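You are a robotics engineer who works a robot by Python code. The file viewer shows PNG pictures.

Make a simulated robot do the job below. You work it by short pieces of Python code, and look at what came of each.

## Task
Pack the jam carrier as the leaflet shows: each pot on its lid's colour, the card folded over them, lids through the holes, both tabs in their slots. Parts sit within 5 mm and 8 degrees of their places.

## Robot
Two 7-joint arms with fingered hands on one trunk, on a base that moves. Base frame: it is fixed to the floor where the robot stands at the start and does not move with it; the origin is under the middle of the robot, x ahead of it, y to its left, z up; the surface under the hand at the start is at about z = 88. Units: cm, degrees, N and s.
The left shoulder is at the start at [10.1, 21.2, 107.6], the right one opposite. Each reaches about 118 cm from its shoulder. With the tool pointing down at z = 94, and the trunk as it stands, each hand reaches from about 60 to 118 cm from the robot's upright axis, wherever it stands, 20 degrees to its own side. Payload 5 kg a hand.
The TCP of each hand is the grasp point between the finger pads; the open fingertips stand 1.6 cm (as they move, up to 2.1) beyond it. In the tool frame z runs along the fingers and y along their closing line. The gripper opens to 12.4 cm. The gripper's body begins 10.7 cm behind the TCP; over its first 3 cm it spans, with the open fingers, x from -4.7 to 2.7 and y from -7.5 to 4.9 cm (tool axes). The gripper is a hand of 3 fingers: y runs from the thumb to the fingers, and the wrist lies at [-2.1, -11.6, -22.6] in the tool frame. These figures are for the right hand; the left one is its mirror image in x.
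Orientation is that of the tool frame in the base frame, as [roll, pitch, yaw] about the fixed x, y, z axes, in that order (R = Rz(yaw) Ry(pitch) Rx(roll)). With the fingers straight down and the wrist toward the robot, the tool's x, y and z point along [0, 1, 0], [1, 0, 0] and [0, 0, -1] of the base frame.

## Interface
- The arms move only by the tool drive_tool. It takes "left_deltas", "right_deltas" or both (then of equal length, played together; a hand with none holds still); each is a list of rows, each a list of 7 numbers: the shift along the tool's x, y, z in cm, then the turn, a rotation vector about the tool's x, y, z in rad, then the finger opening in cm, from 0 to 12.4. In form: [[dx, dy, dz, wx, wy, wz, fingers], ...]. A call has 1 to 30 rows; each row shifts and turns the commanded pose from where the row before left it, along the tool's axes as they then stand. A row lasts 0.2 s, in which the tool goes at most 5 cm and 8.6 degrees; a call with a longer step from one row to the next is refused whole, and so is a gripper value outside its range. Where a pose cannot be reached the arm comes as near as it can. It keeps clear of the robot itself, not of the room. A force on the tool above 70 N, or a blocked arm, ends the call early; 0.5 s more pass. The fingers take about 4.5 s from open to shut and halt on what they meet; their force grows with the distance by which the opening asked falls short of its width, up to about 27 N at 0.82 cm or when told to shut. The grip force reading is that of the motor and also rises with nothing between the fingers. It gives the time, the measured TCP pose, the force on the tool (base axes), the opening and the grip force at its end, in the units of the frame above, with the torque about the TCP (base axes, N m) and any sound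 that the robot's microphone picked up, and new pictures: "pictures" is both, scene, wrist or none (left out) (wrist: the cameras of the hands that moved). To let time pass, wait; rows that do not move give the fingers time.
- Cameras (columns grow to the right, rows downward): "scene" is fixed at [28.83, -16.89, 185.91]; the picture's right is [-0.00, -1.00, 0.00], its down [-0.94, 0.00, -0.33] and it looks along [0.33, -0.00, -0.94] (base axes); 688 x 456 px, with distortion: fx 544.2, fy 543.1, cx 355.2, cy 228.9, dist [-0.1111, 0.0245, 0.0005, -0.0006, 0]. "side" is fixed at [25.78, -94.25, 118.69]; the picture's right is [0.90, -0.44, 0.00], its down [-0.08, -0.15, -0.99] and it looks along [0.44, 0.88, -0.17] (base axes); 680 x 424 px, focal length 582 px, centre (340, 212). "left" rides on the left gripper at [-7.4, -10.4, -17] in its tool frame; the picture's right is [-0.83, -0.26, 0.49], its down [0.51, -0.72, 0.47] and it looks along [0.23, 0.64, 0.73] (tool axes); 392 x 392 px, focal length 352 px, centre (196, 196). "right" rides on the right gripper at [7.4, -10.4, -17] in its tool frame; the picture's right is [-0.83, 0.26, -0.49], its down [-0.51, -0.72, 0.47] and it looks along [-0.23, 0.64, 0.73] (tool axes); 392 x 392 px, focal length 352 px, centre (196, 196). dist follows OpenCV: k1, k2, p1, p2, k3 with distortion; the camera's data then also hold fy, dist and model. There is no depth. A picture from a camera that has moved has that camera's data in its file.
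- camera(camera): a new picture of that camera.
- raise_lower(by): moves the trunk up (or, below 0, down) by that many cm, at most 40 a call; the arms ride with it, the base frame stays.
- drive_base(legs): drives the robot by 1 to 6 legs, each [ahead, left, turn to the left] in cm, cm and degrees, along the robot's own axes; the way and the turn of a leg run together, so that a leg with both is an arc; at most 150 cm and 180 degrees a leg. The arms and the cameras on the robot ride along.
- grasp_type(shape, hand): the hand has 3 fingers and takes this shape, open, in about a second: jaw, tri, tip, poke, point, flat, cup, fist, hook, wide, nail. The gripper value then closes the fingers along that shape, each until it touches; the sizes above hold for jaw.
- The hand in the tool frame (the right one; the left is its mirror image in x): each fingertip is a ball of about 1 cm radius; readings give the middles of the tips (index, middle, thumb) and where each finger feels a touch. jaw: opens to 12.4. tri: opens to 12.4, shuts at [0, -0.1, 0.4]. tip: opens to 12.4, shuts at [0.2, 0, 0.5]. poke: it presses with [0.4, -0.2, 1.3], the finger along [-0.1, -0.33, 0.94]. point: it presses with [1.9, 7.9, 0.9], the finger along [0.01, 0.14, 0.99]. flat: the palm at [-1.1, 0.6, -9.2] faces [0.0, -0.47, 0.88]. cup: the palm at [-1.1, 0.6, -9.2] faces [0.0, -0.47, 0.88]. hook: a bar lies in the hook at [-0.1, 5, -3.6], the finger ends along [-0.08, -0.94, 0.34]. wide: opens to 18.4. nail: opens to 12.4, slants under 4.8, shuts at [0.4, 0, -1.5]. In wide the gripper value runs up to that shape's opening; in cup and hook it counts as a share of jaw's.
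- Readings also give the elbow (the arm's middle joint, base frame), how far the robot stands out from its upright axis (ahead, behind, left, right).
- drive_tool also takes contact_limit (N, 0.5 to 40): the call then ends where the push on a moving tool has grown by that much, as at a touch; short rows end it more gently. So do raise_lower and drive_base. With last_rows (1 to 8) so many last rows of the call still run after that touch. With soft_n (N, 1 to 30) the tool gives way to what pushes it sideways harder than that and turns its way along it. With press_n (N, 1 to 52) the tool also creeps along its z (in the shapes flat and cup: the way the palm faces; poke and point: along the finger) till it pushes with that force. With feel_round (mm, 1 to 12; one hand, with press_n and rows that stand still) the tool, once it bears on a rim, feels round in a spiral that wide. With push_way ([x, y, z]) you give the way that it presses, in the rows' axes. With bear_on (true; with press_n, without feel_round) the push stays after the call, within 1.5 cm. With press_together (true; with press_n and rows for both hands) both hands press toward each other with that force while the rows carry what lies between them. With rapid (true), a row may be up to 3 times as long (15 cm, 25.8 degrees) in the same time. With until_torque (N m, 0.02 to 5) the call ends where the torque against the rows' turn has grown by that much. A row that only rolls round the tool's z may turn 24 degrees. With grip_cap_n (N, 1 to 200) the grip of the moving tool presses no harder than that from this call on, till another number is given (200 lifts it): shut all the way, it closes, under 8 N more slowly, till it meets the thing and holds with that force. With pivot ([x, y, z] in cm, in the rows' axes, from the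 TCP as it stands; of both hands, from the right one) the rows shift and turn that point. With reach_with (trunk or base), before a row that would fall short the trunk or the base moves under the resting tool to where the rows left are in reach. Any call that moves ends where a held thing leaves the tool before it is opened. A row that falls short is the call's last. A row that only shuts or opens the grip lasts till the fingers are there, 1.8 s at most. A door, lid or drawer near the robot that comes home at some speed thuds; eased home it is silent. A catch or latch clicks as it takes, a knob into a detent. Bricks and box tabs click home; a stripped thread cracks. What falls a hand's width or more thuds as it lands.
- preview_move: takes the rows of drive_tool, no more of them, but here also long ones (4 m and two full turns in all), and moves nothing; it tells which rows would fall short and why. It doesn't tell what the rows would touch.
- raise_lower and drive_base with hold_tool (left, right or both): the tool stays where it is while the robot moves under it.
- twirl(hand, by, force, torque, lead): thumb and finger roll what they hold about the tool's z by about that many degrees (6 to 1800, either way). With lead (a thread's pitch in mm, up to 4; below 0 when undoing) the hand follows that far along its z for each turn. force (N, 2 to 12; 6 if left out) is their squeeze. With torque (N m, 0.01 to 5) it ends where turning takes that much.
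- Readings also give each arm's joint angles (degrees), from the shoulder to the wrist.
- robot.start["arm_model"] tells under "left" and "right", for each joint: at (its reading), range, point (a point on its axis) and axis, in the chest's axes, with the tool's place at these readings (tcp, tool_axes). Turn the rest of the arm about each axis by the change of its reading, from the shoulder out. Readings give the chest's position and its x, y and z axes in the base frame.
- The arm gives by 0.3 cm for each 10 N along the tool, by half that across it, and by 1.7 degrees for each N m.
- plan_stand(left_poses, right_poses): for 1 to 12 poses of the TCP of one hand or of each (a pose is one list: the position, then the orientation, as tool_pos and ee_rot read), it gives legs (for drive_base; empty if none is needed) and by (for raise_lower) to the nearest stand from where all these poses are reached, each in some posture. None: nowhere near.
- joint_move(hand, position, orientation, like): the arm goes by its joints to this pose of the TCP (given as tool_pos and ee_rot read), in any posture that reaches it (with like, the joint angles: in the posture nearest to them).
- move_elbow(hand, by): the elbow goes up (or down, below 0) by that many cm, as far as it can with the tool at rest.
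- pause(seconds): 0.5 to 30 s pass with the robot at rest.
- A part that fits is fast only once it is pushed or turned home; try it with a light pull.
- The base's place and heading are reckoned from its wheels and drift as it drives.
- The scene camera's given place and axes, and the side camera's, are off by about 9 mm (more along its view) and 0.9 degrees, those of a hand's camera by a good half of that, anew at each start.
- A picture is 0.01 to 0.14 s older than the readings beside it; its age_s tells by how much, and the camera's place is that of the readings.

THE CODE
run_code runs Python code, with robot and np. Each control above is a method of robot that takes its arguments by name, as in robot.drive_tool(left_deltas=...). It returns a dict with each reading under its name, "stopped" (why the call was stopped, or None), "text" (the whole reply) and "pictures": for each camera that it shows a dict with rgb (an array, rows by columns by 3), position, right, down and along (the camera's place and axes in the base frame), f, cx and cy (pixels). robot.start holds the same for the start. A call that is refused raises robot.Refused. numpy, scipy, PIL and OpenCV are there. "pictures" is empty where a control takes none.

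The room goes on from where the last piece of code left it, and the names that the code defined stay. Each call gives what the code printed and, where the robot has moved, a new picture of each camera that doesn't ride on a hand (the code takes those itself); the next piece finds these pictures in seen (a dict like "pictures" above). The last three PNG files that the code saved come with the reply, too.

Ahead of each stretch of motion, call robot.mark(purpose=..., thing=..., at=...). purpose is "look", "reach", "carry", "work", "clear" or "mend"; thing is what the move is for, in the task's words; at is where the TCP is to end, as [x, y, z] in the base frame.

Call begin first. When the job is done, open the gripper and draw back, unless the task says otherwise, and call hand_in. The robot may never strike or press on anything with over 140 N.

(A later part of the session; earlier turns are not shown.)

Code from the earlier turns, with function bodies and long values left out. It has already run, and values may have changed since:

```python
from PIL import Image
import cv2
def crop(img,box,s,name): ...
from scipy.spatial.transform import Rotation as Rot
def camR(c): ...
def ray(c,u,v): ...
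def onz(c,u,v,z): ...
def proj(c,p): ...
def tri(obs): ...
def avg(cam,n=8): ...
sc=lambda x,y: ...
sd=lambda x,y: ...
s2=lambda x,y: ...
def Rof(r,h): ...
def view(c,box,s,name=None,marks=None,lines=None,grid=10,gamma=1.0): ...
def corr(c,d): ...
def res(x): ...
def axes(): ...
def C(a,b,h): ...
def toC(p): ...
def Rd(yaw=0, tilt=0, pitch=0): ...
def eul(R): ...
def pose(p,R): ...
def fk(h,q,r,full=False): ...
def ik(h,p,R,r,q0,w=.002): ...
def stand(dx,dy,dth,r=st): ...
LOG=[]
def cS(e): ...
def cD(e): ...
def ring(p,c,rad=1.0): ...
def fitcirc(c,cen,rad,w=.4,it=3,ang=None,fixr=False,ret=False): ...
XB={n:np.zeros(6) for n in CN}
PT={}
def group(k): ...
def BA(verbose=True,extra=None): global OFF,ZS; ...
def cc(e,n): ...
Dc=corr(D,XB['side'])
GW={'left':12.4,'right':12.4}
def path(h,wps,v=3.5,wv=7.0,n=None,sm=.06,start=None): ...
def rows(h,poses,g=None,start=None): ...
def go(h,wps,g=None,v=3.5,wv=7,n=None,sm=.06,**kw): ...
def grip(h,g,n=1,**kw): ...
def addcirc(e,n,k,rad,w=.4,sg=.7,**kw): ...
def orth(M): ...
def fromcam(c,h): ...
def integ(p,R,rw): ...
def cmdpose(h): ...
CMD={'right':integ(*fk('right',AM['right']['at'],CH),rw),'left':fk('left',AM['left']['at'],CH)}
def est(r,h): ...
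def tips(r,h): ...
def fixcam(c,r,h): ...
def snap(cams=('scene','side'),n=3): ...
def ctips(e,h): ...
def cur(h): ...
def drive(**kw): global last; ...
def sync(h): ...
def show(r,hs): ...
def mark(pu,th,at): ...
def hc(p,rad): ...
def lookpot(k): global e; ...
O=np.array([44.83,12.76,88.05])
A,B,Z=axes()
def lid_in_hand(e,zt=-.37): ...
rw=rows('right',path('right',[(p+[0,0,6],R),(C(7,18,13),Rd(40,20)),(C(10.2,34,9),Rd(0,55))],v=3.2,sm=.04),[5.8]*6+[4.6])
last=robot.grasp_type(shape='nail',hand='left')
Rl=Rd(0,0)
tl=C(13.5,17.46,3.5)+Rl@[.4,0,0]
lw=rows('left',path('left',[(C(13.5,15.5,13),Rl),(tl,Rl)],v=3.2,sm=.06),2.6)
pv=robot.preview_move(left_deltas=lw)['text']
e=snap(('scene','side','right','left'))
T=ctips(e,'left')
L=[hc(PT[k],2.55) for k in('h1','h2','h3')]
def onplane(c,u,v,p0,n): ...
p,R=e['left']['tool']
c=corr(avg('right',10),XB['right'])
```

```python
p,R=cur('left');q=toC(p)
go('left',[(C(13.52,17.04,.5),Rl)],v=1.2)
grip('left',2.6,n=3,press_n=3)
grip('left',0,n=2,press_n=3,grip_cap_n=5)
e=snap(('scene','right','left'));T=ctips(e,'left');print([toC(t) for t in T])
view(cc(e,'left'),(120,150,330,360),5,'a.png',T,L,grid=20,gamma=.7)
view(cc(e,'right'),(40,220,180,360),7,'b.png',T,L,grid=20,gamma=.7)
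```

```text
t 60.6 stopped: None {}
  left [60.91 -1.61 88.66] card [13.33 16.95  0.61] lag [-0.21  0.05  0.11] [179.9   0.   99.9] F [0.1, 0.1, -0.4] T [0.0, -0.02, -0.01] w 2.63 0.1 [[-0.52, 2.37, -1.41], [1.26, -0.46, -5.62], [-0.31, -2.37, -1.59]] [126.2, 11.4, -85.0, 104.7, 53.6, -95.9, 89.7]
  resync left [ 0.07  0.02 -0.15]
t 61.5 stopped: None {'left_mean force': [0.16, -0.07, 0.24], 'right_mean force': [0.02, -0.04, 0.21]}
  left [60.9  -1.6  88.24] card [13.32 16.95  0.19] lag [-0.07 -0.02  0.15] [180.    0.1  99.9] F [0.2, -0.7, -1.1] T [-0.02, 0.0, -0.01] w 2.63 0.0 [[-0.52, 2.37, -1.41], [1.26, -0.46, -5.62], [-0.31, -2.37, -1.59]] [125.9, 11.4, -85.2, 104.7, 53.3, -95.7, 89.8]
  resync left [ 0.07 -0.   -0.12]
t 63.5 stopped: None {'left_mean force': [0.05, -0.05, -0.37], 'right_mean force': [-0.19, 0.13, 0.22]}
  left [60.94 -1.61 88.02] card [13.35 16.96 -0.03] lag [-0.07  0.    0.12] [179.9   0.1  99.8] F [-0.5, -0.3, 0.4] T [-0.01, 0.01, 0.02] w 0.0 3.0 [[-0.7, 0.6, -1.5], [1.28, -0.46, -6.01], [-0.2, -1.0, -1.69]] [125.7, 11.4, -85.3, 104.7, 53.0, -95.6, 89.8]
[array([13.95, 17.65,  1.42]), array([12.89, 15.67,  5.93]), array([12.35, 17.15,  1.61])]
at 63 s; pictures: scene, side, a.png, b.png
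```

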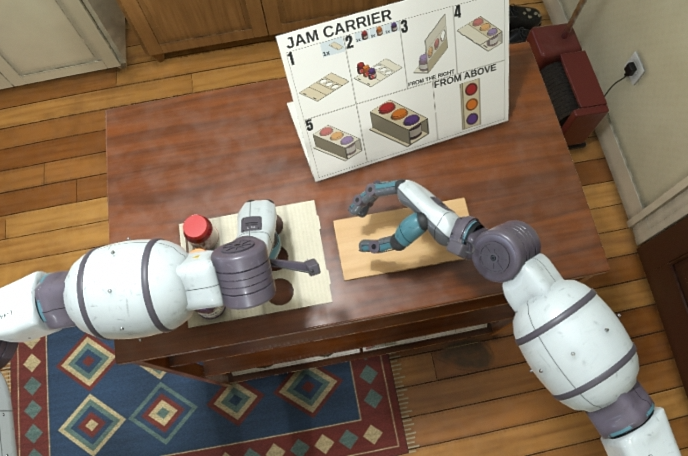

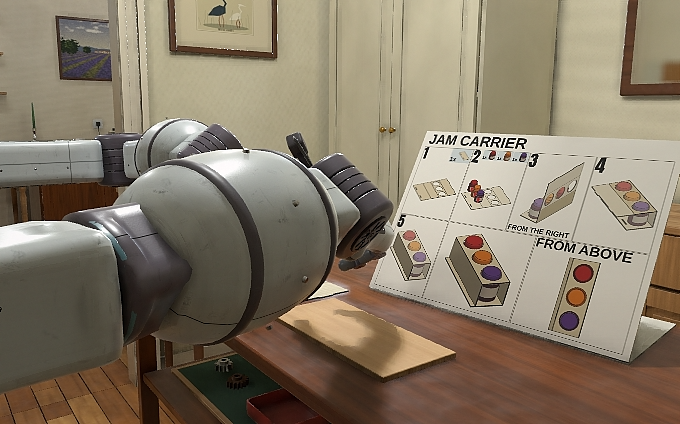

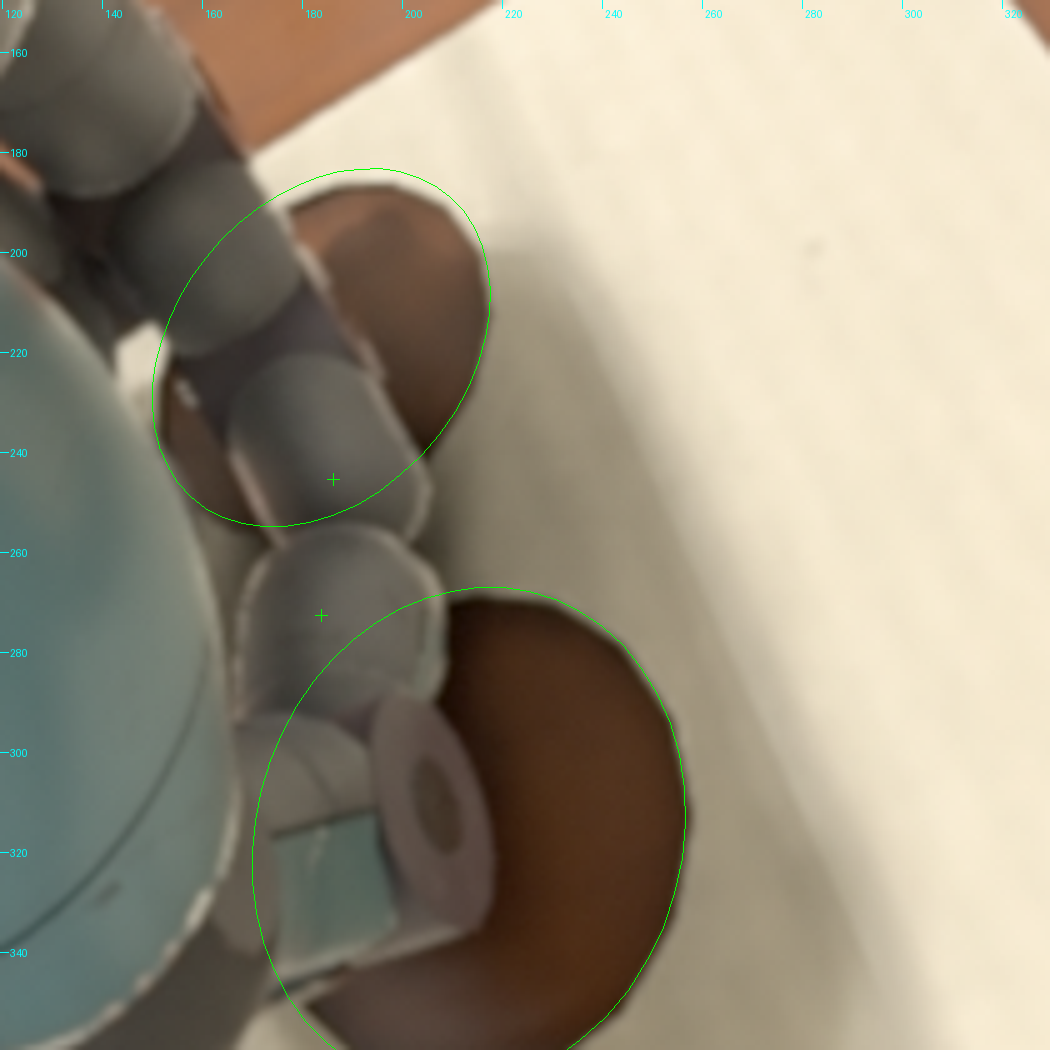

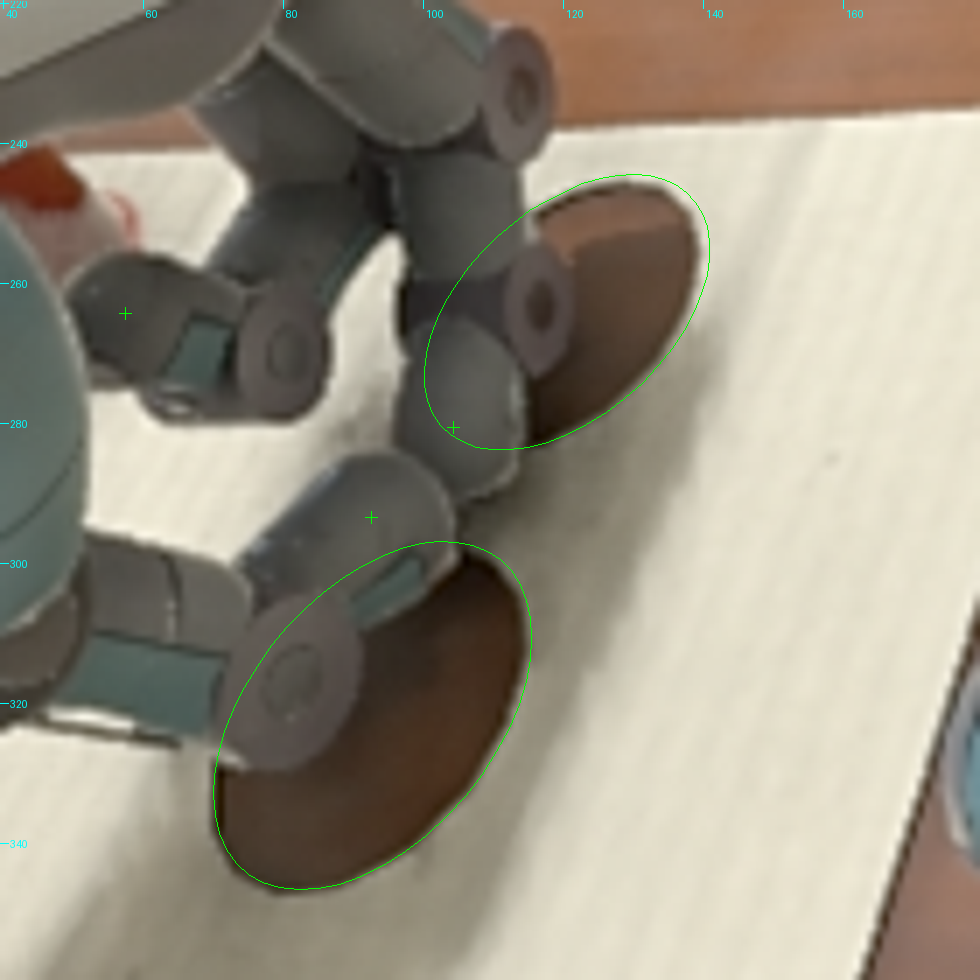

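```python
mark('mend','card, strip between two holes',C(13.55,17,-.4))
drive(left_deltas=[[0,.2,0,0,0,0,2.4],[0,0,0,0,0,0,2.4],[0,0,0,0,0,0,2.4],[0,0,0,0,0,0,2.4]])
assert last['left_width']>2
grip('left',2.4,n=10,press_n=3)
e=snap(('right','left'));T=ctips(e,'left');print([toC(t) for t in T])
view(cc(e,'left'),(120,150,330,360),4,'a.png',T,None,grid=20,gamma=.7)
view(cc(e,'right'),(40,220,180,360),6,'b.png',T,None,grid=20,gamma=.7)
```

```text
t 64.5 stopped: None {'left_mean force': [-0.23, -0.35, 0.32], 'right_mean force': [0.03, -0.24, -0.01]}
  left [61.11 -1.45 88.02] card [13.55 16.83 -0.03] lag [-0.1   0.13  0.12] [179.9   0.   99.9] F [-0.9, 0.2, 0.1] T [0.01, 0.01, -0.01] w 2.37 0.1 [[-0.54, 2.22, -1.61], [1.29, -0.48, -5.64], [-0.36, -2.28, -1.58]] [125.7, 11.5, -85.3, 104.5, 53.0, -95.5, 89.6]
  resync left [-0.02  0.01 -0.14]
t 66.6 stopped: None {'left_mean force': [0.52, -0.11, 1.65], 'left_touch': [[-0.97, 1.61, -0.47], None, None], 'right_mean force': [-0.04, 0.14, 0.01]}
  left [61.15 -1.47 87.53] card [13.59 16.86 -0.52] lag [ 0.02 -0.01  0.14] [179.8   0.1  99.9] F [1.2, -1.8, 4.0] T [0.0, -0.08, 0.0] w 2.46 0.1 [[-0.54, 2.22, -1.61], [1.29, -0.48, -5.64], [-0.36, -2.28, -1.58]] [125.3, 11.5, -85.5, 104.6, 52.5, -95.3, 89.8]
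[array([15.82, 17.39,  1.11]), array([13.11, 15.54,  5.13]), array([11.32, 17.2 ,  1.06])]
at 67 s; pictures: scene, side, a.png, b.png
```

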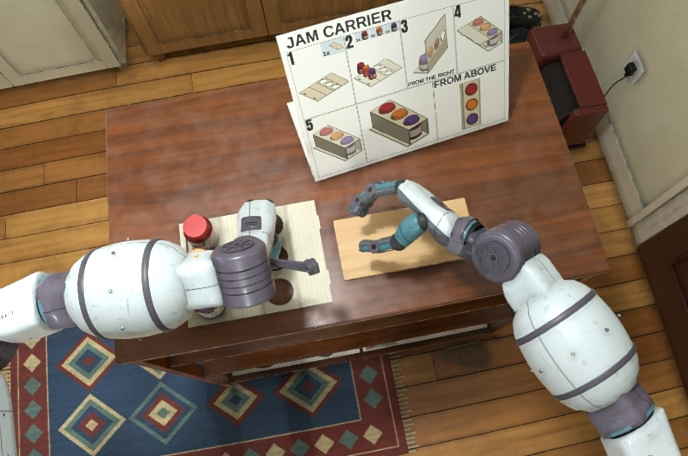

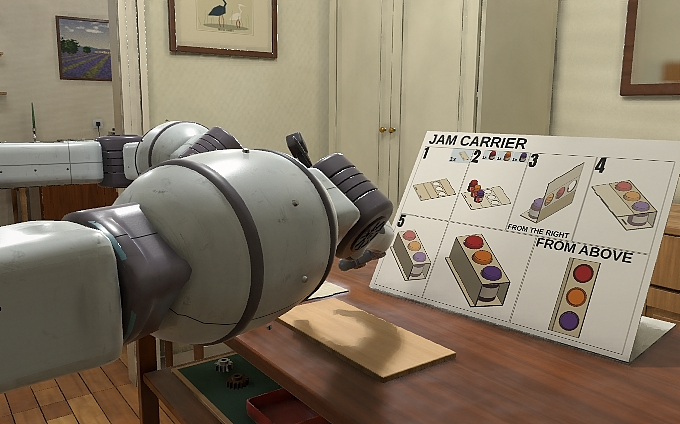

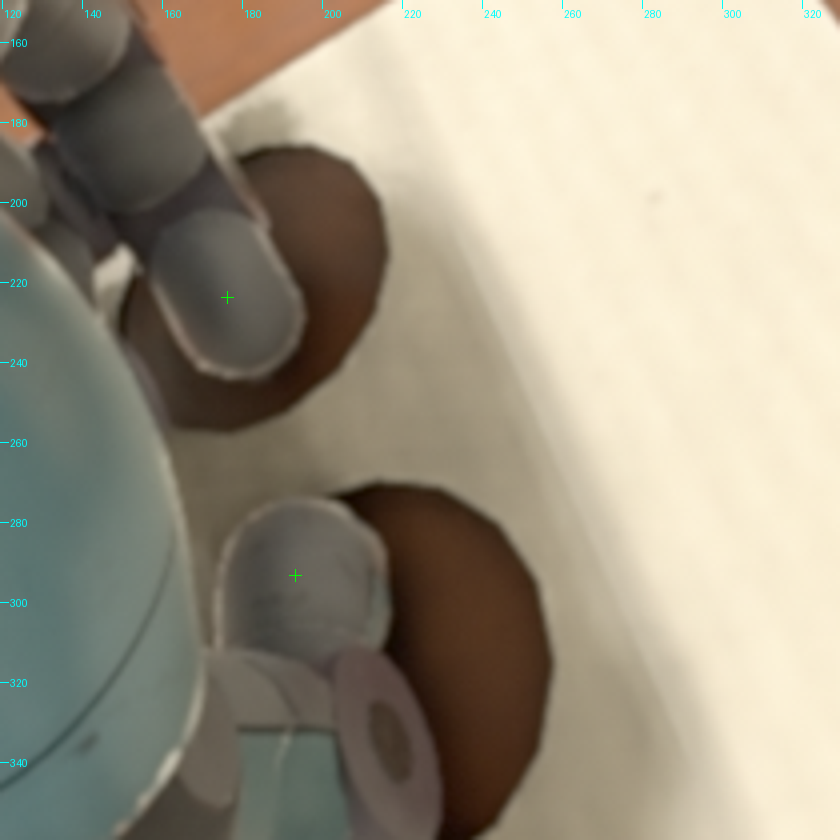

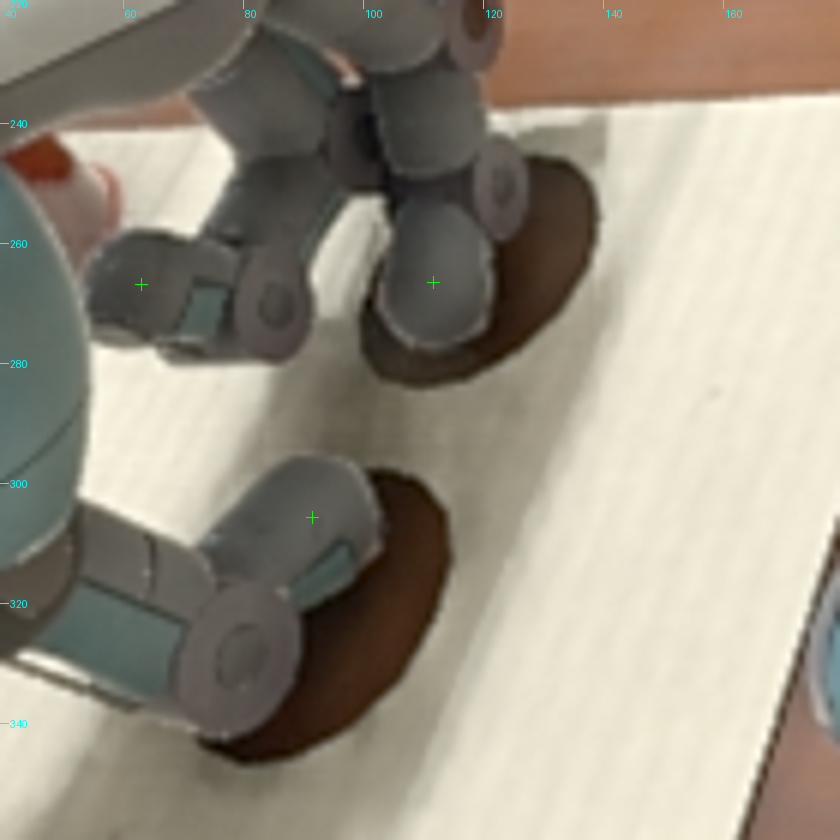

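```python
mark('reach','card, strip between two holes',C(13.55,17,-.5))
grip('left',0,n=3,press_n=3.5,grip_cap_n=5)
e=snap(('right','left'));T=ctips(e,'left');print([toC(t) for t in T])
view(cc(e,'left'),(120,150,330,360),4,'a.png',T,None,grid=20,gamma=.7)
view(cc(e,'right'),(40,220,220,360),6,'b.png',T,None,grid=20,gamma=.7)
```

```text
resync left [-0.06 -0.23 -0.38]
t 68.6 stopped: None {'left_mean force': [2.18, 0.13, 2.97], 'left_touch': [[-0.44, 0.67, -0.63], None, [0.23, -1.0, -0.57]], 'right_mean force': [-0.14, -0.01, 0.22]}
  left [61.27 -1.35 87.66] card [13.72 16.76 -0.39] lag [0.06 0.23 0.38] [179.8   0.1 100. ] F [2.4, 0.4, 2.2] T [-0.01, -0.05, 0.03] w 0.91 4.9 [[-0.52, 1.26, -1.43], [1.35, -0.52, -6.73], [-0.18, -1.85, -1.6]] [125.4, 11.6, -85.4, 104.5, 52.5, -95.4, 89.7]
[array([14.98, 17.28,  1.03]), array([13.18, 15.4 ,  6.32]), array([11.87, 16.93,  1.19])]
at 69 s; pictures: scene, side, a.png, b.png
```

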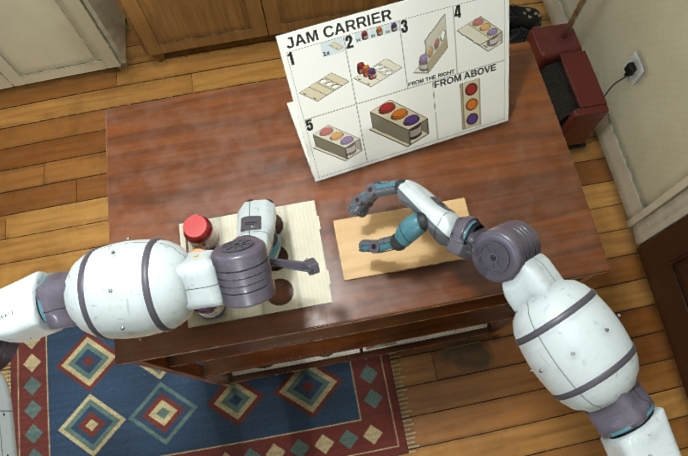

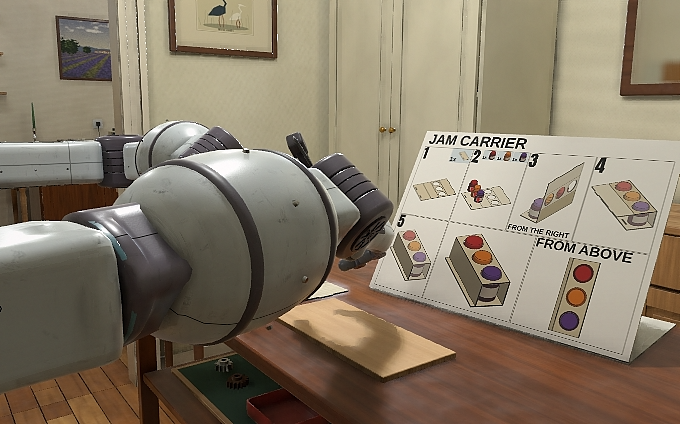

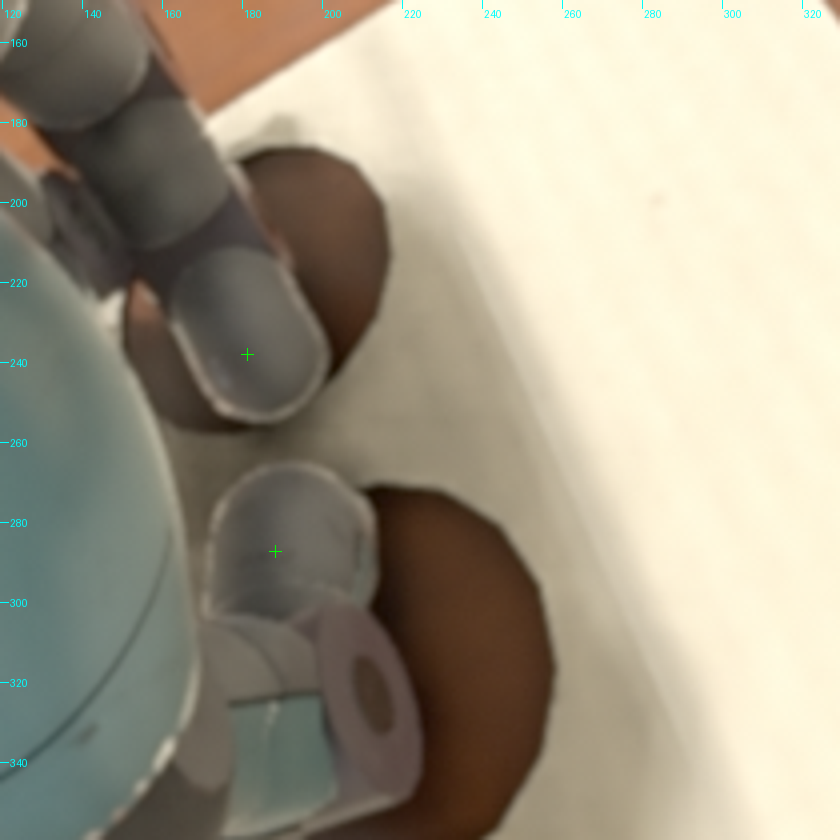

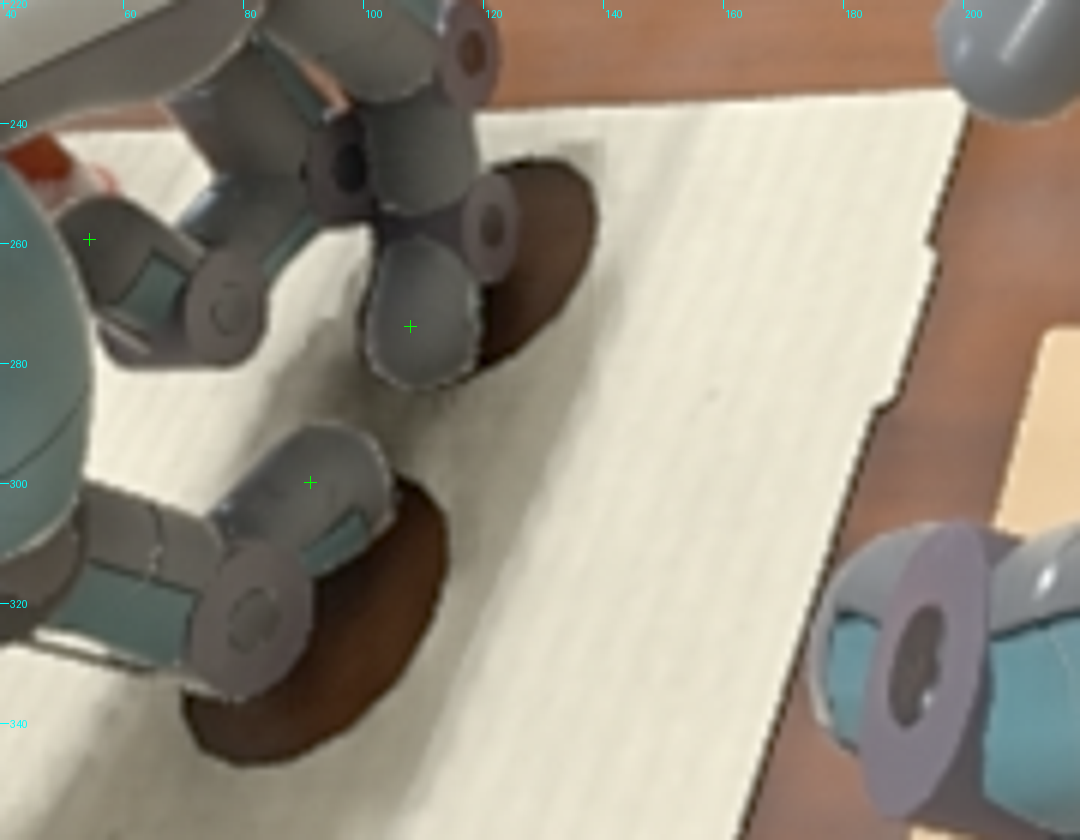

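```python
def about(p,R,piv,deg,rdeg=None):
    M=Rot.from_rotvec(-A*np.radians(deg)).as_matrix();return piv+M@(p-piv),M@R
pL0,RL0=cur('left');pL0=pL0+[0.03,0.03,.2];H1=C(0,8.09,.15)
mark('work','card: lift it about the first crease',about(pL0,RL0,H1,55)[0])
drive(left_deltas=rows('left',[about(pL0,RL0,H1,a) for a in(.5,2,5,9,13,17,20,22)]))
e=snap(('scene','right','left'));T=ctips(e,'left')
view(cc(e,'left'),(0,0,392,392),2.5,'a.png',T,None,grid=20,gamma=.8)
view(cc(e,'right'),(0,100,292,392),3.5,'b.png',T,None,grid=20,gamma=.8)
```

```text
resync left [ 0.03 -0.05 -0.06]
t 70.6 stopped: stopped in row 8 (left hand): the held thing left the tool; the commanded pose is now the measured one {'stopped in row 8 (left hand)': 'the held thing left the tool; the commanded pose is now the measured one'}
  left [61.24 -1.15 91.01] card [13.73 16.56  2.96] lag [-0.03  0.05  0.06] [-180.    21.5  100.2] F [-0.3, 0.3, 0.0] T [-0.04, 0.03, -0.01] w 0.02 0.0 [[-0.62, 0.73, -1.39], [1.21, -0.43, -5.72], [-0.26, -1.21, -1.66]] [119.2, 20.6, -77.3, 112.0, 49.6, -82.7, 96.2]
at 71 s; pictures: scene, side, a.png, b.png
```

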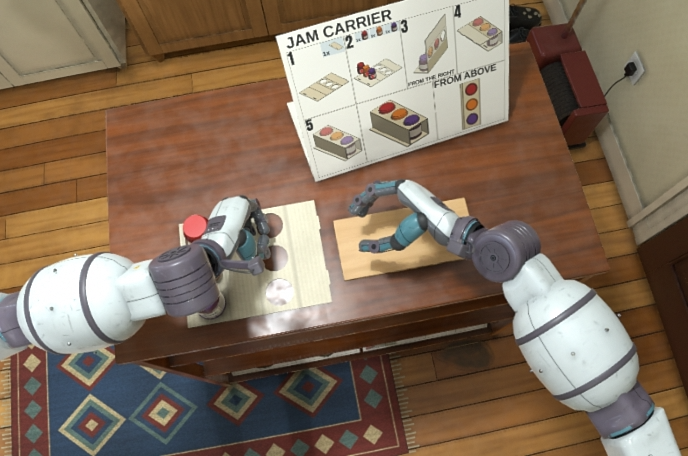

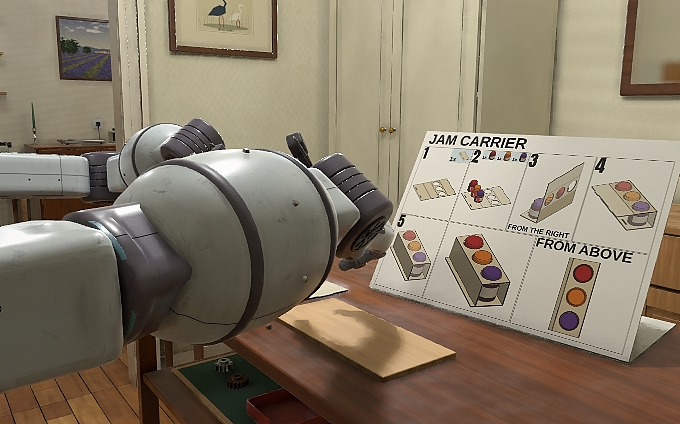

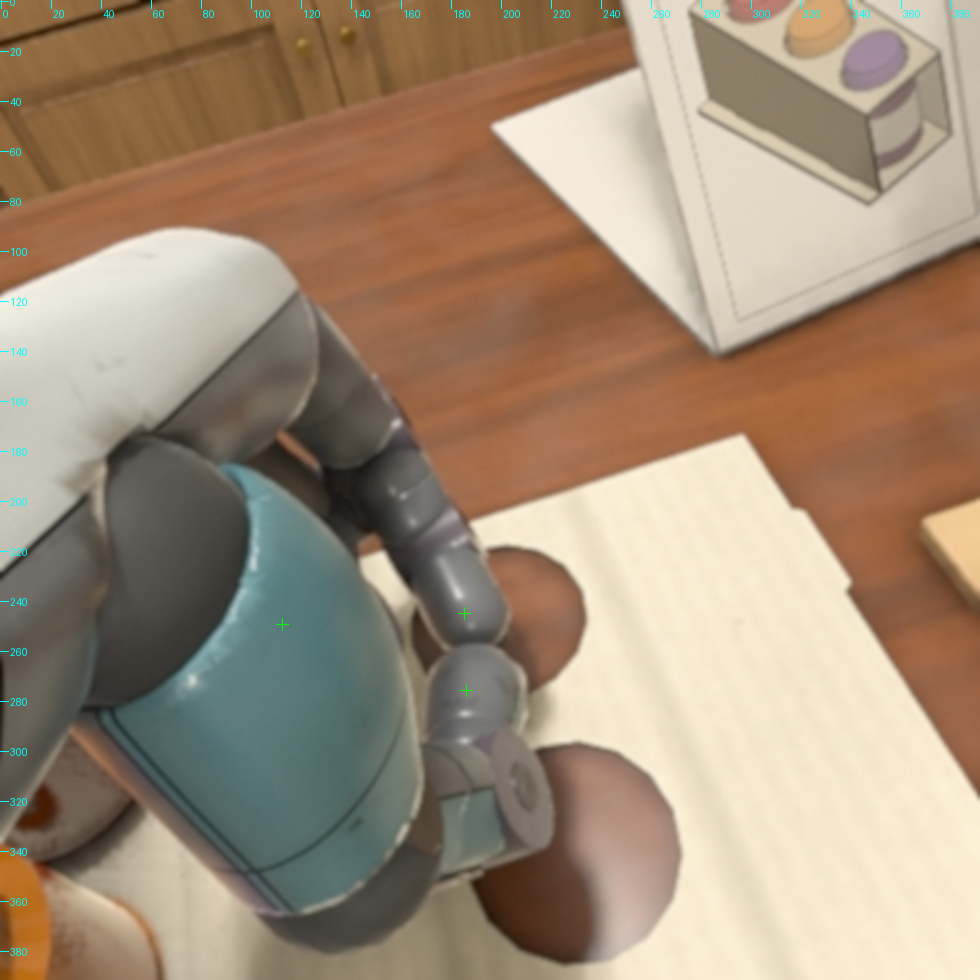

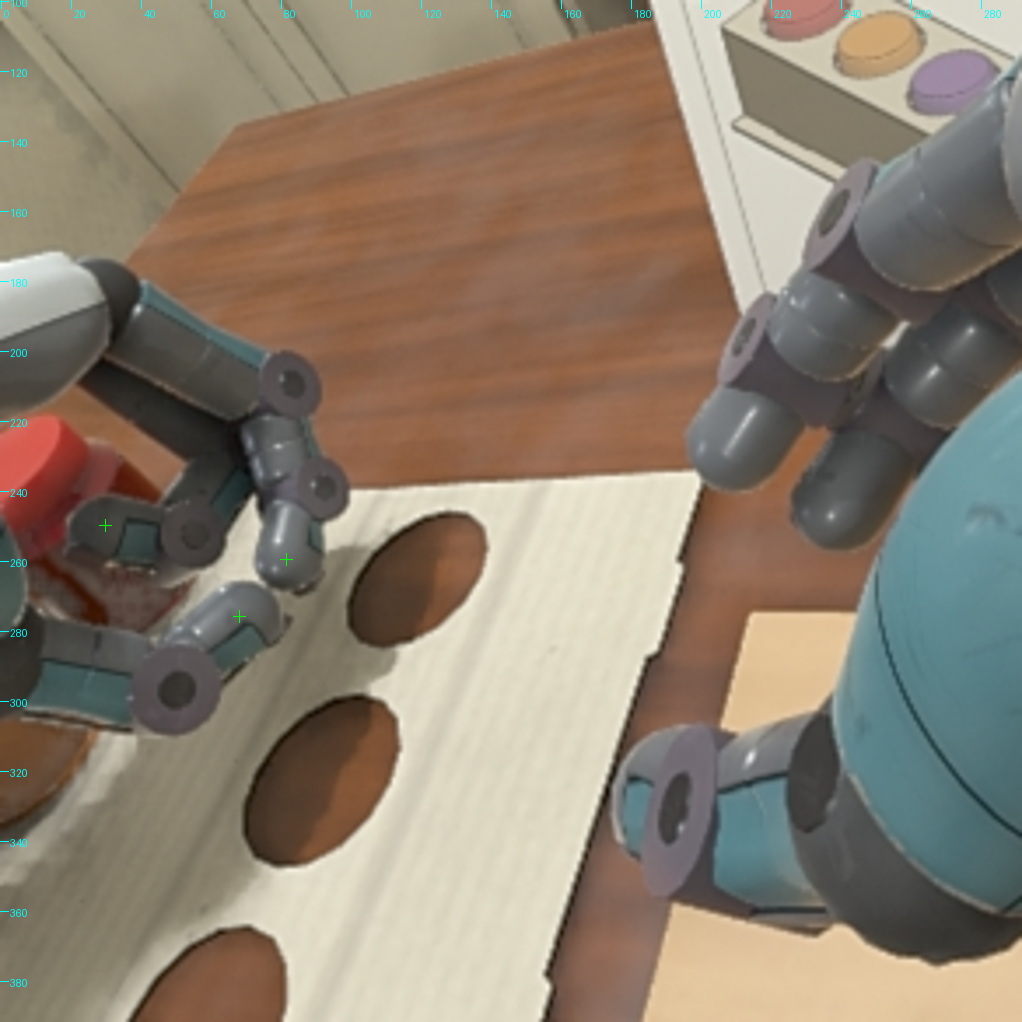

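```python
print(last['text'])
e=snap(('scene','right','left'),8)
for n in('scene','right'):
    for k in('h1','h2','h3'):
        try: f=fitcirc(cc(e,n),PT[k],2.55,.45);print(n,k,f,toC(f[0]))
        except Exception as ex: print(ex)
e0=[x for x in LOG if 'right' in x and abs(x['r']['clock']-51.5)<.2][0]
for k in('h1','h2','h3'): f=fitcirc(cc(e0,'right'),PT[k],2.55,.45);print('before',k,f,toC(f[0]))
f=fitcirc(cc(e,'scene'),np.r_[PT['red'][:2],95.2],2.14,.5);print(f,toC(f[0]))
im=np.vstack([view(cc(e0,'scene'),(165,190,345,335),5),view(cc(e,'scene'),(165,190,345,335),5)]);Image.fromarray(im).save('a.png')
im=np.hstack([view(cc(e0,'right'),(0,200,210,392),4),view(cc(e,'right'),(0,200,210,392),4)]);Image.fromarray(im).save('b.png')
```

```text
clock: 70.6
left_tool_pos: [61.21, -1.22, 90.88]
left_ee_rot: [-179.9, 21.6, 100.2]
left_force: [-0.3, 0.3, 0.0]
left_torque: [-0.04, 0.03, -0.01]
left_width: 0.02
left_grasp_force: 0.0
left_shape: nail
left_fingertips: [[-0.62, 0.73, -1.39], [1.21, -0.43, -5.72], [-0.26, -1.21, -1.66]]
left_joint angles: [119.2, 20.6, -77.3, 112.0, 49.6, -82.7, 96.2]
left_elbow: [37.43, 48.79, 102.09]
right_tool_pos: [60.68, -19.01, 97.07]
right_ee_rot: [179.8, -54.8, 100.2]
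right_force: [0.7, 0.5, 0.3]
right_torque: [0.01, -0.01, 0.0]
right_width: 4.65
right_grasp_force: 0.1
right_shape: jaw
right_fingertips: [[0.87, 3.29, 0.49], [-1.68, 3.24, 0.36], [0.04, -3.44, 0.4]]
right_joint angles: [3.5, 89.1, 34.9, 112.4, 128.1, -38.1, 22.8]
right_elbow: [13.13, -60.71, 107.08]
left joints allow a turn about the tool's z of: [240.0, -90.0]
trunk travel left (down, up): [-26.3, 30.0]
robot x, y, heading: [-11.55, 5.38, 9.9]
stands out: [77.1, 29.9, 42.2, 76.6]
chest position: [-3.32, 6.55, 108.83]
chest axes: [[0.7895, 0.1383, -0.598], [-0.1725, 0.985, 0.0], [0.589, 0.1031, 0.8015]]
stopped in row 8 (left hand): the held thing left the tool; the commanded pose is now the measured one
scene h1 (array([64.43, -1.41, 88.28]), np.float64(2.5592666245916806), 51) [16.83 17.37  0.23]
scene h2 (array([57.93, -2.6 , 88.28]), np.float64(2.5460319973204295), 52) [10.22 17.41  0.23]
scene h3 (array([51.33, -3.86, 88.28]), np.float64(2.508257203118781), 37) [ 3.51 17.5   0.23]
right h1 (array([64.3 , -1.33, 88.28]), np.float64(2.50467377055167), 65) [16.71 17.28  0.23]
right h2 (array([57.79, -2.47, 88.28]), np.float64(2.520819080752557), 68) [10.1  17.26  0.23]
right h3 (array([51.35, -3.62, 88.28]), np.float64(2.474806543400719), 34) [ 3.56 17.26  0.23]
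before h1 (array([64.39, -1.45, 88.28]), np.float64(2.5172964933553), 66) [16.78 17.41  0.23]
before h2 (array([57.9 , -2.59, 88.28]), np.float64(2.5183870721599), 72) [10.19 17.39  0.23]
before h3 (array([51.44, -3.72, 88.28]), np.float64(2.5079369040869395), 33) [ 3.64 17.38  0.23]
(array([62. , 11. , 95.2]), np.float64(2.11056199279613), 60) [16.6   4.73  7.15]
at 71 s; pictures: a.png, b.png
```

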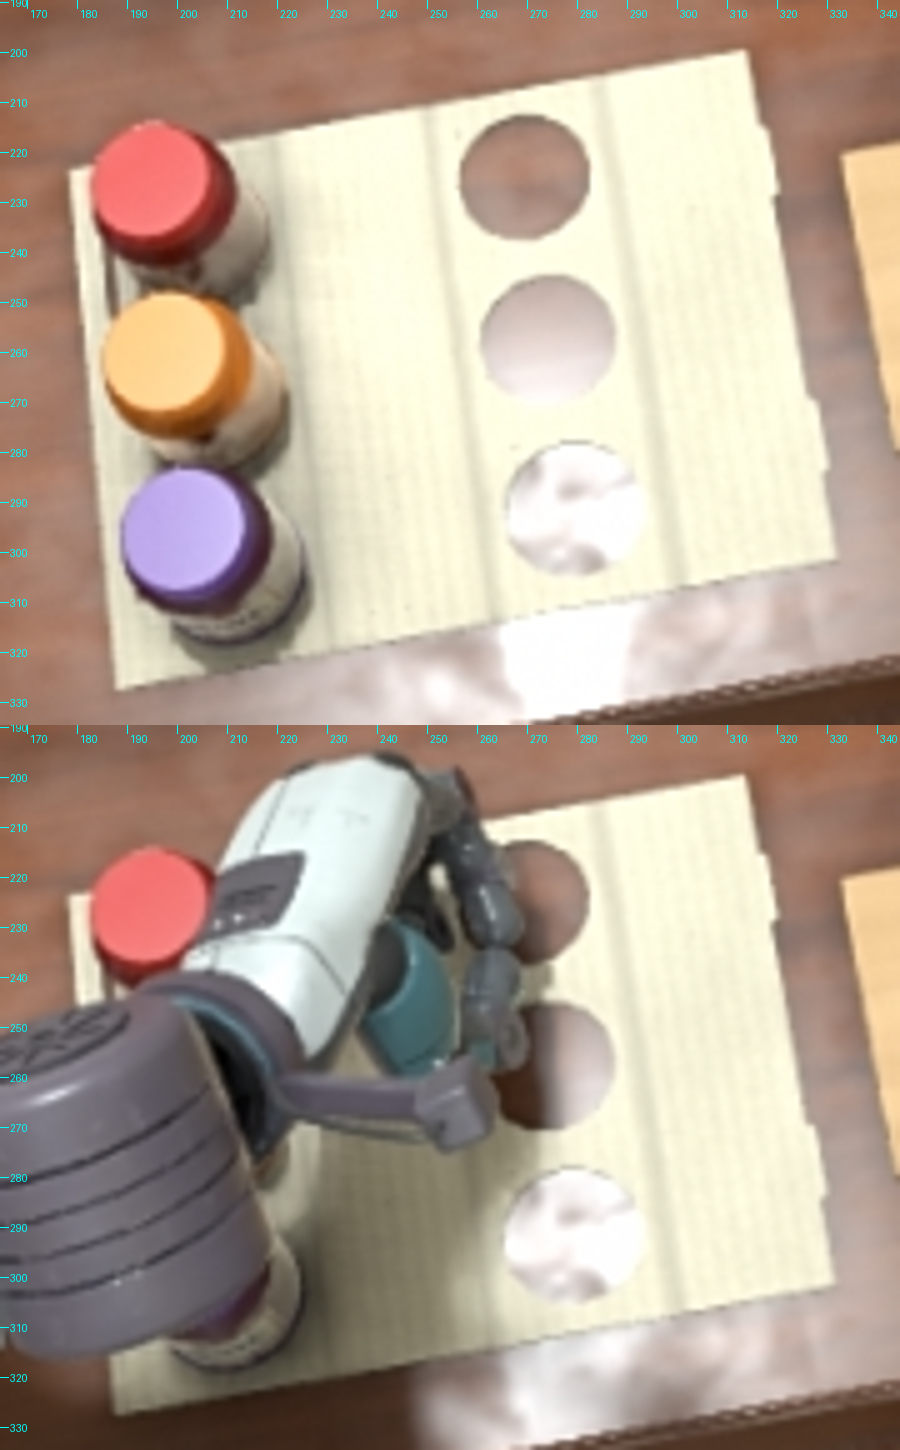

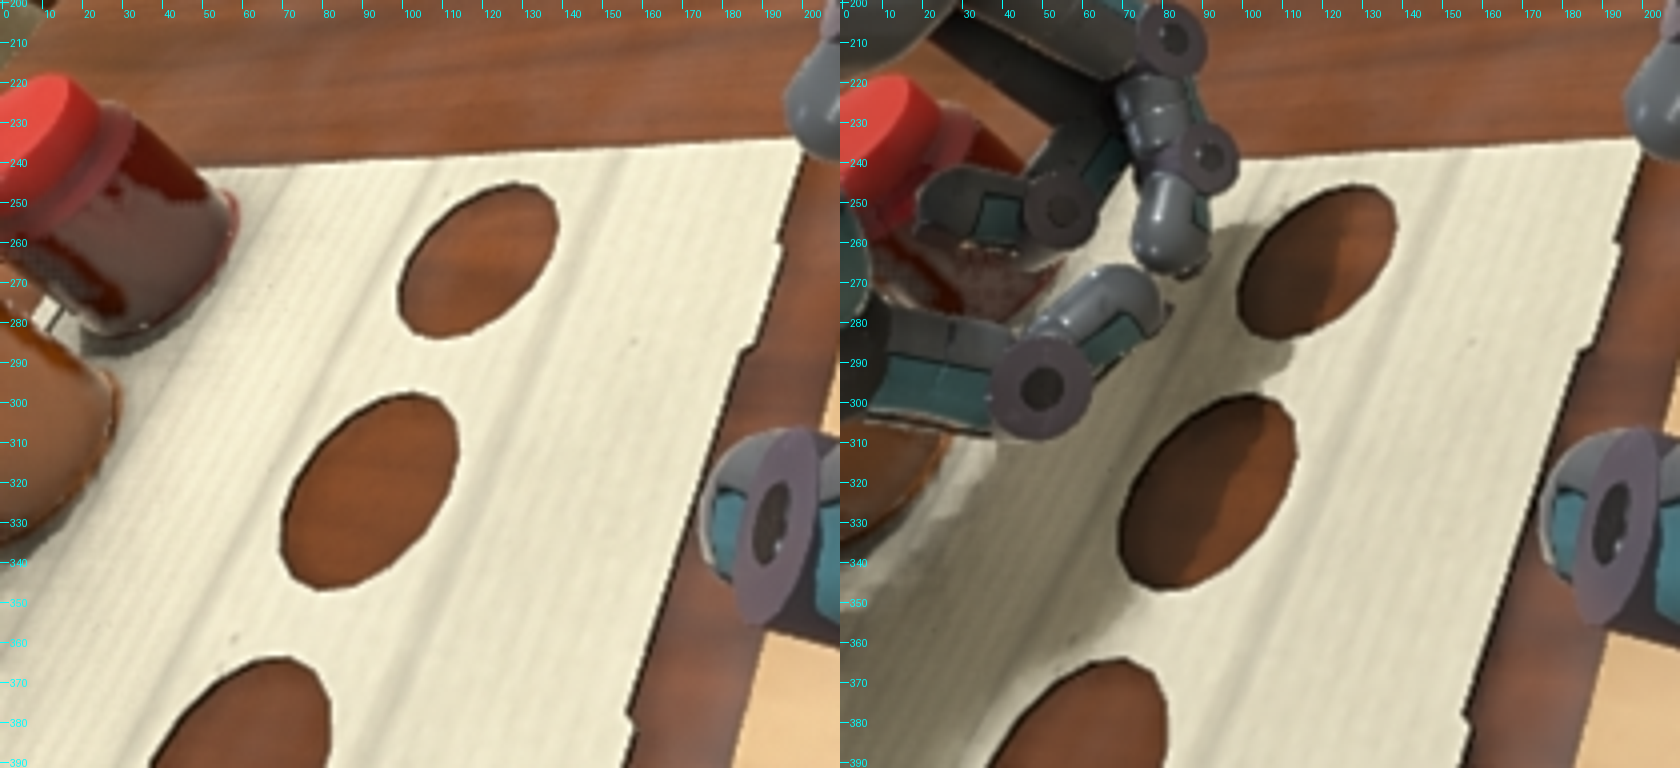

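```python
def shift(a,b,box):
    g=lambda im:cv2.GaussianBlur(np.asarray(im,np.float32).mean(2),(0,0),.7)
    A_=g(a)[box[1]:box[3],box[0]:box[2]];W=np.array([[1,0,box[0]],[0,1,box[1]]],np.float32)
    _,W=cv2.findTransformECC(A_,g(b),W,cv2.MOTION_TRANSLATION);return (W[:,2]-box[:2]).round(2)
for x in LOG:
    if x['r']['clock']>52 and 'right' in x:
        print(x['r']['clock'],[shift(e0['right']['rgb'],x['right']['rgb'],b) for b in((178,278,198,298),(148,370,168,390),(206,266,226,286))], [shift(e0['scene']['rgb'],x['scene']['rgb'],b) for b in((305,192,322,208),(322,293,338,309),(180,320,196,336))] if 'scene' in x else '')
# thickness of the card's edge in the side picture
view(Dc,(205,290,275,320),16,'a.png',None,[[C(0,0,h),C(0,26.6,h),C(20,26.6,h)] for h in(0,.23)],gamma=.8)
view(cc(e,'right'),(35,235,105,310),13,'b.png',gamma=.7)
view(cc(e,'left'),(150,215,230,340),8,'c.png',gamma=.8)
```

```text
59.3 [array([ 0.41, -0.  ]), array([0.3 , 0.27]), array([0.47, 0.09])] [array([ 0.01, -0.02]), array([ 0.56, -0.58]), array([ 0.02, -0.06])]
63.5 [array([0.51, 0.16]), array([0.43, 0.28]), array([0.54, 0.12])] [array([ 0.  , -0.02]), array([ 0.89, -0.97]), array([1.55, 1.05])]
66.6 [array([0.63, 0.11]), array([0.64, 0.21]), array([0.69, 0.05])] 
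68.6 [array([0.48, 0.27]), array([0.16, 0.65]), array([0.53, 0.14])] 
70.6 [array([-0.44,  0.03]), array([-0.92,  0.48]), array([0.57, 0.23])] [array([-0.23,  0.06]), array([-0.31,  0.13]), array([-0.57, -0.43])]
70.6 [array([-0.44,  0.03]), array([-0.92,  0.47]), array([0.56, 0.23])] [array([-0.23,  0.06]), array([-0.33,  0.13]), array([-0.58, -0.43])]
at 71 s; pictures: a.png, b.png, c.png
```

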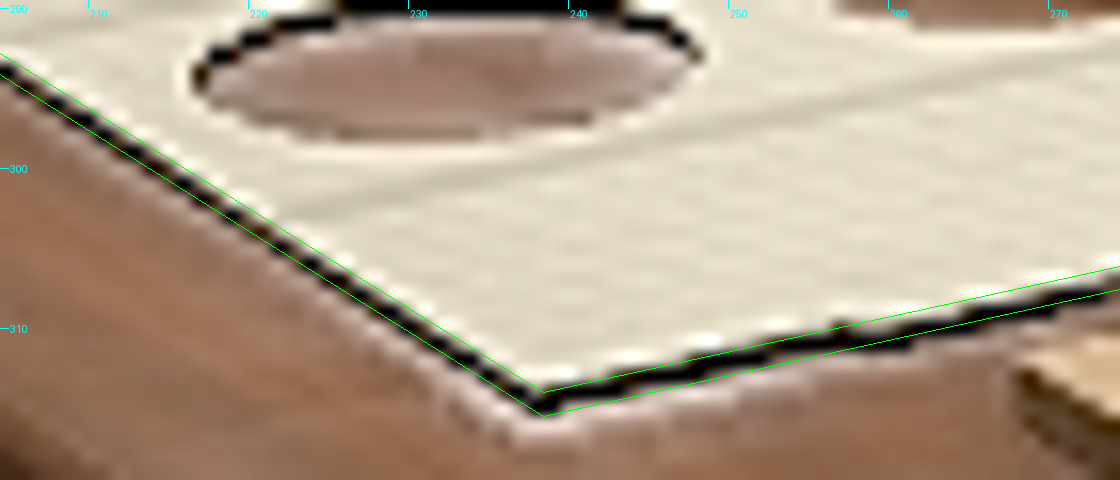

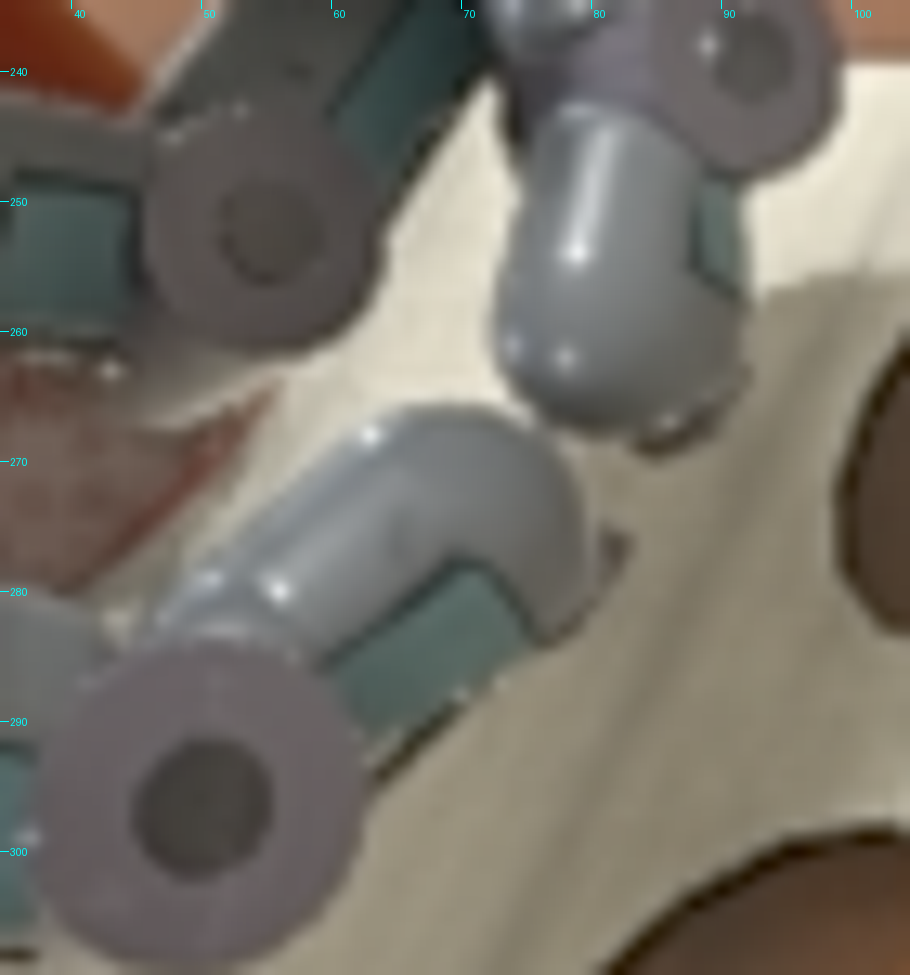

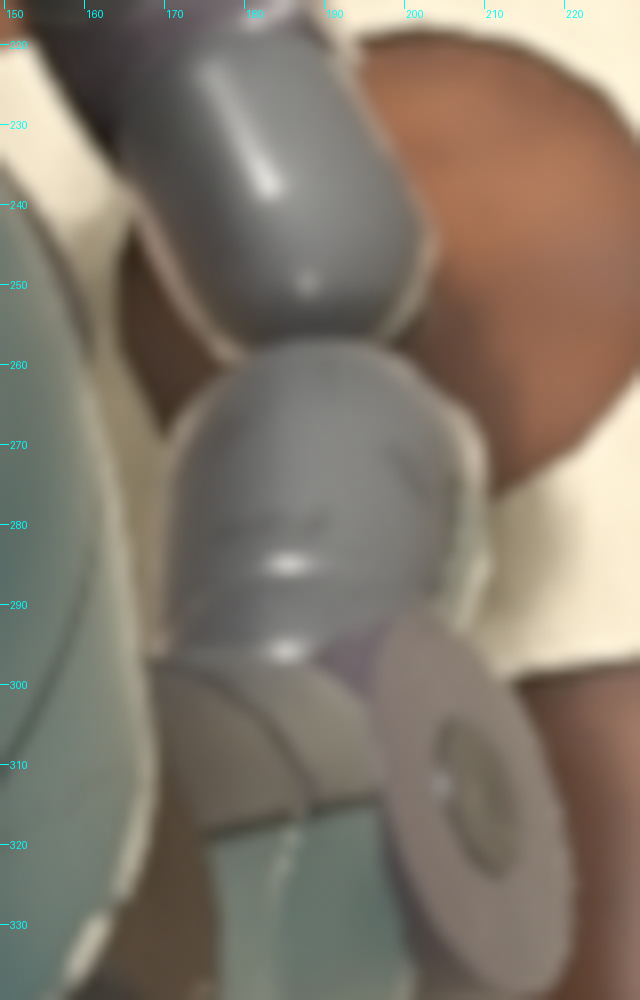

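```python
O=O+np.array([-.01,.05,0])
mark('reach','card, free edge',C(10.2,30,2.4))
last=robot.grasp_type(shape='tip',hand='right');GW['right']=12.4;sync('right');show(last,['right'])
Rl=Rd(0,0,-2);print(Rl@[0,-1,0])
CMD['left']=cmdpose('left')[:2]
n=14
pr=path('right',[(C(10.2,30,2.4),Rd(0,50))],n=n);pl=path('left',[(C(13.68,17.1,1.8),Rl),(C(13.68,17.1,.4),Rl)],n=n)
rw=rows('right',pr,4.6);lw=rows('left',pl,1.8)
print(robot.preview_move(left_deltas=lw,right_deltas=rw)['text'])
mark('mend','card, strip between two holes',C(13.68,17.1,-.5))
drive(left_deltas=lw,right_deltas=rw)
e=snap(('right','left'));T=ctips(e,'left');print([toC(t) for t in T])
for k in('h1','h2'): f=fitcirc(cc(e,'left'),PT[k],2.55,.45,fixr=True);print(k,f,toC(f[0]))
view(cc(e,'left'),(120,150,330,360),4,'a.png',T,[ring(t,cc(e,'left')) for t in T],grid=20,gamma=.7)
view(cc(e,'right'),(0,100,292,392),3,'b.png',T,None,grid=20,gamma=.7)
```

```text
resync right [-0.04 -0.19  0.05]
t 71.5 stopped: None {}
  right [ 60.77 -19.    97.22] card [10.15 34.1   9.17] lag [0.02 0.1  0.06] [179.7 -54.8 100.1] F [-0.2, 0.4, 0.9] T [0.02, 0.01, 0.0] w 11.34 0.1 [[0.16, 6.99, 0.29], [-1.3, -0.25, -5.14], [-0.05, -7.17, 0.18]] [3.5, 89.1, 34.9, 112.4, 128.1, -38.0, 22.9]
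[-0.98 -0.17 -0.03]
every row is in reach
left fingertips at the last pose, as now bent (base frame): [[61.9, -2.3, 89.8], [60.3, -0.6, 94.9], [60.3, -2.2, 90.1]]
right fingertips at the last pose, as now bent (base frame): [[67.1, -13.4, 90.3], [60.6, -19.9, 92.9], [52.9, -16.0, 90.2]]
  resync right [ 0.09  0.03 -0.07]
t 74.8 stopped: None {}
  left [61.22 -1.77 88.59] card [13.6  17.22  0.54] lag [-0.06 -0.13  0.14] [178.1   0.2  99.9] F [-0.5, 0.7, 0.3] T [0.01, 0.01, 0.0] w 1.81 0.1 [[-0.5, 1.88, -1.36], [1.27, -0.47, -5.71], [-0.3, -2.03, -1.69]] [125.6, 11.2, -85.0, 105.2, 51.0, -96.2, 90.1]
  right [ 60.07 -14.87  90.57] card [10.19 29.91  2.52] lag [-0.12  0.05  0.19] [180.  -50.   99.7] F [0.6, 0.0, 0.5] T [0.0, 0.03, 0.02] w 4.63 0.0 [[0.06, 3.25, 0.5], [-1.31, -0.39, -5.66], [0.05, -3.42, 0.39]] [-0.4, 94.0, 29.6, 116.8, 121.1, -27.3, 26.0]
[array([15.45, 17.7 ,  1.93]), array([12.96, 15.91,  6.19]), array([11.54, 17.49,  2.12])]
h1 (array([64.4 , -1.27, 88.28]), np.float64(2.55), 52) [16.83 17.28  0.23]
h2 (array([57.91, -2.42, 88.28]), np.float64(2.55), 46) [10.23 17.28  0.23]
at 75 s; pictures: scene, side, a.png, b.png
```

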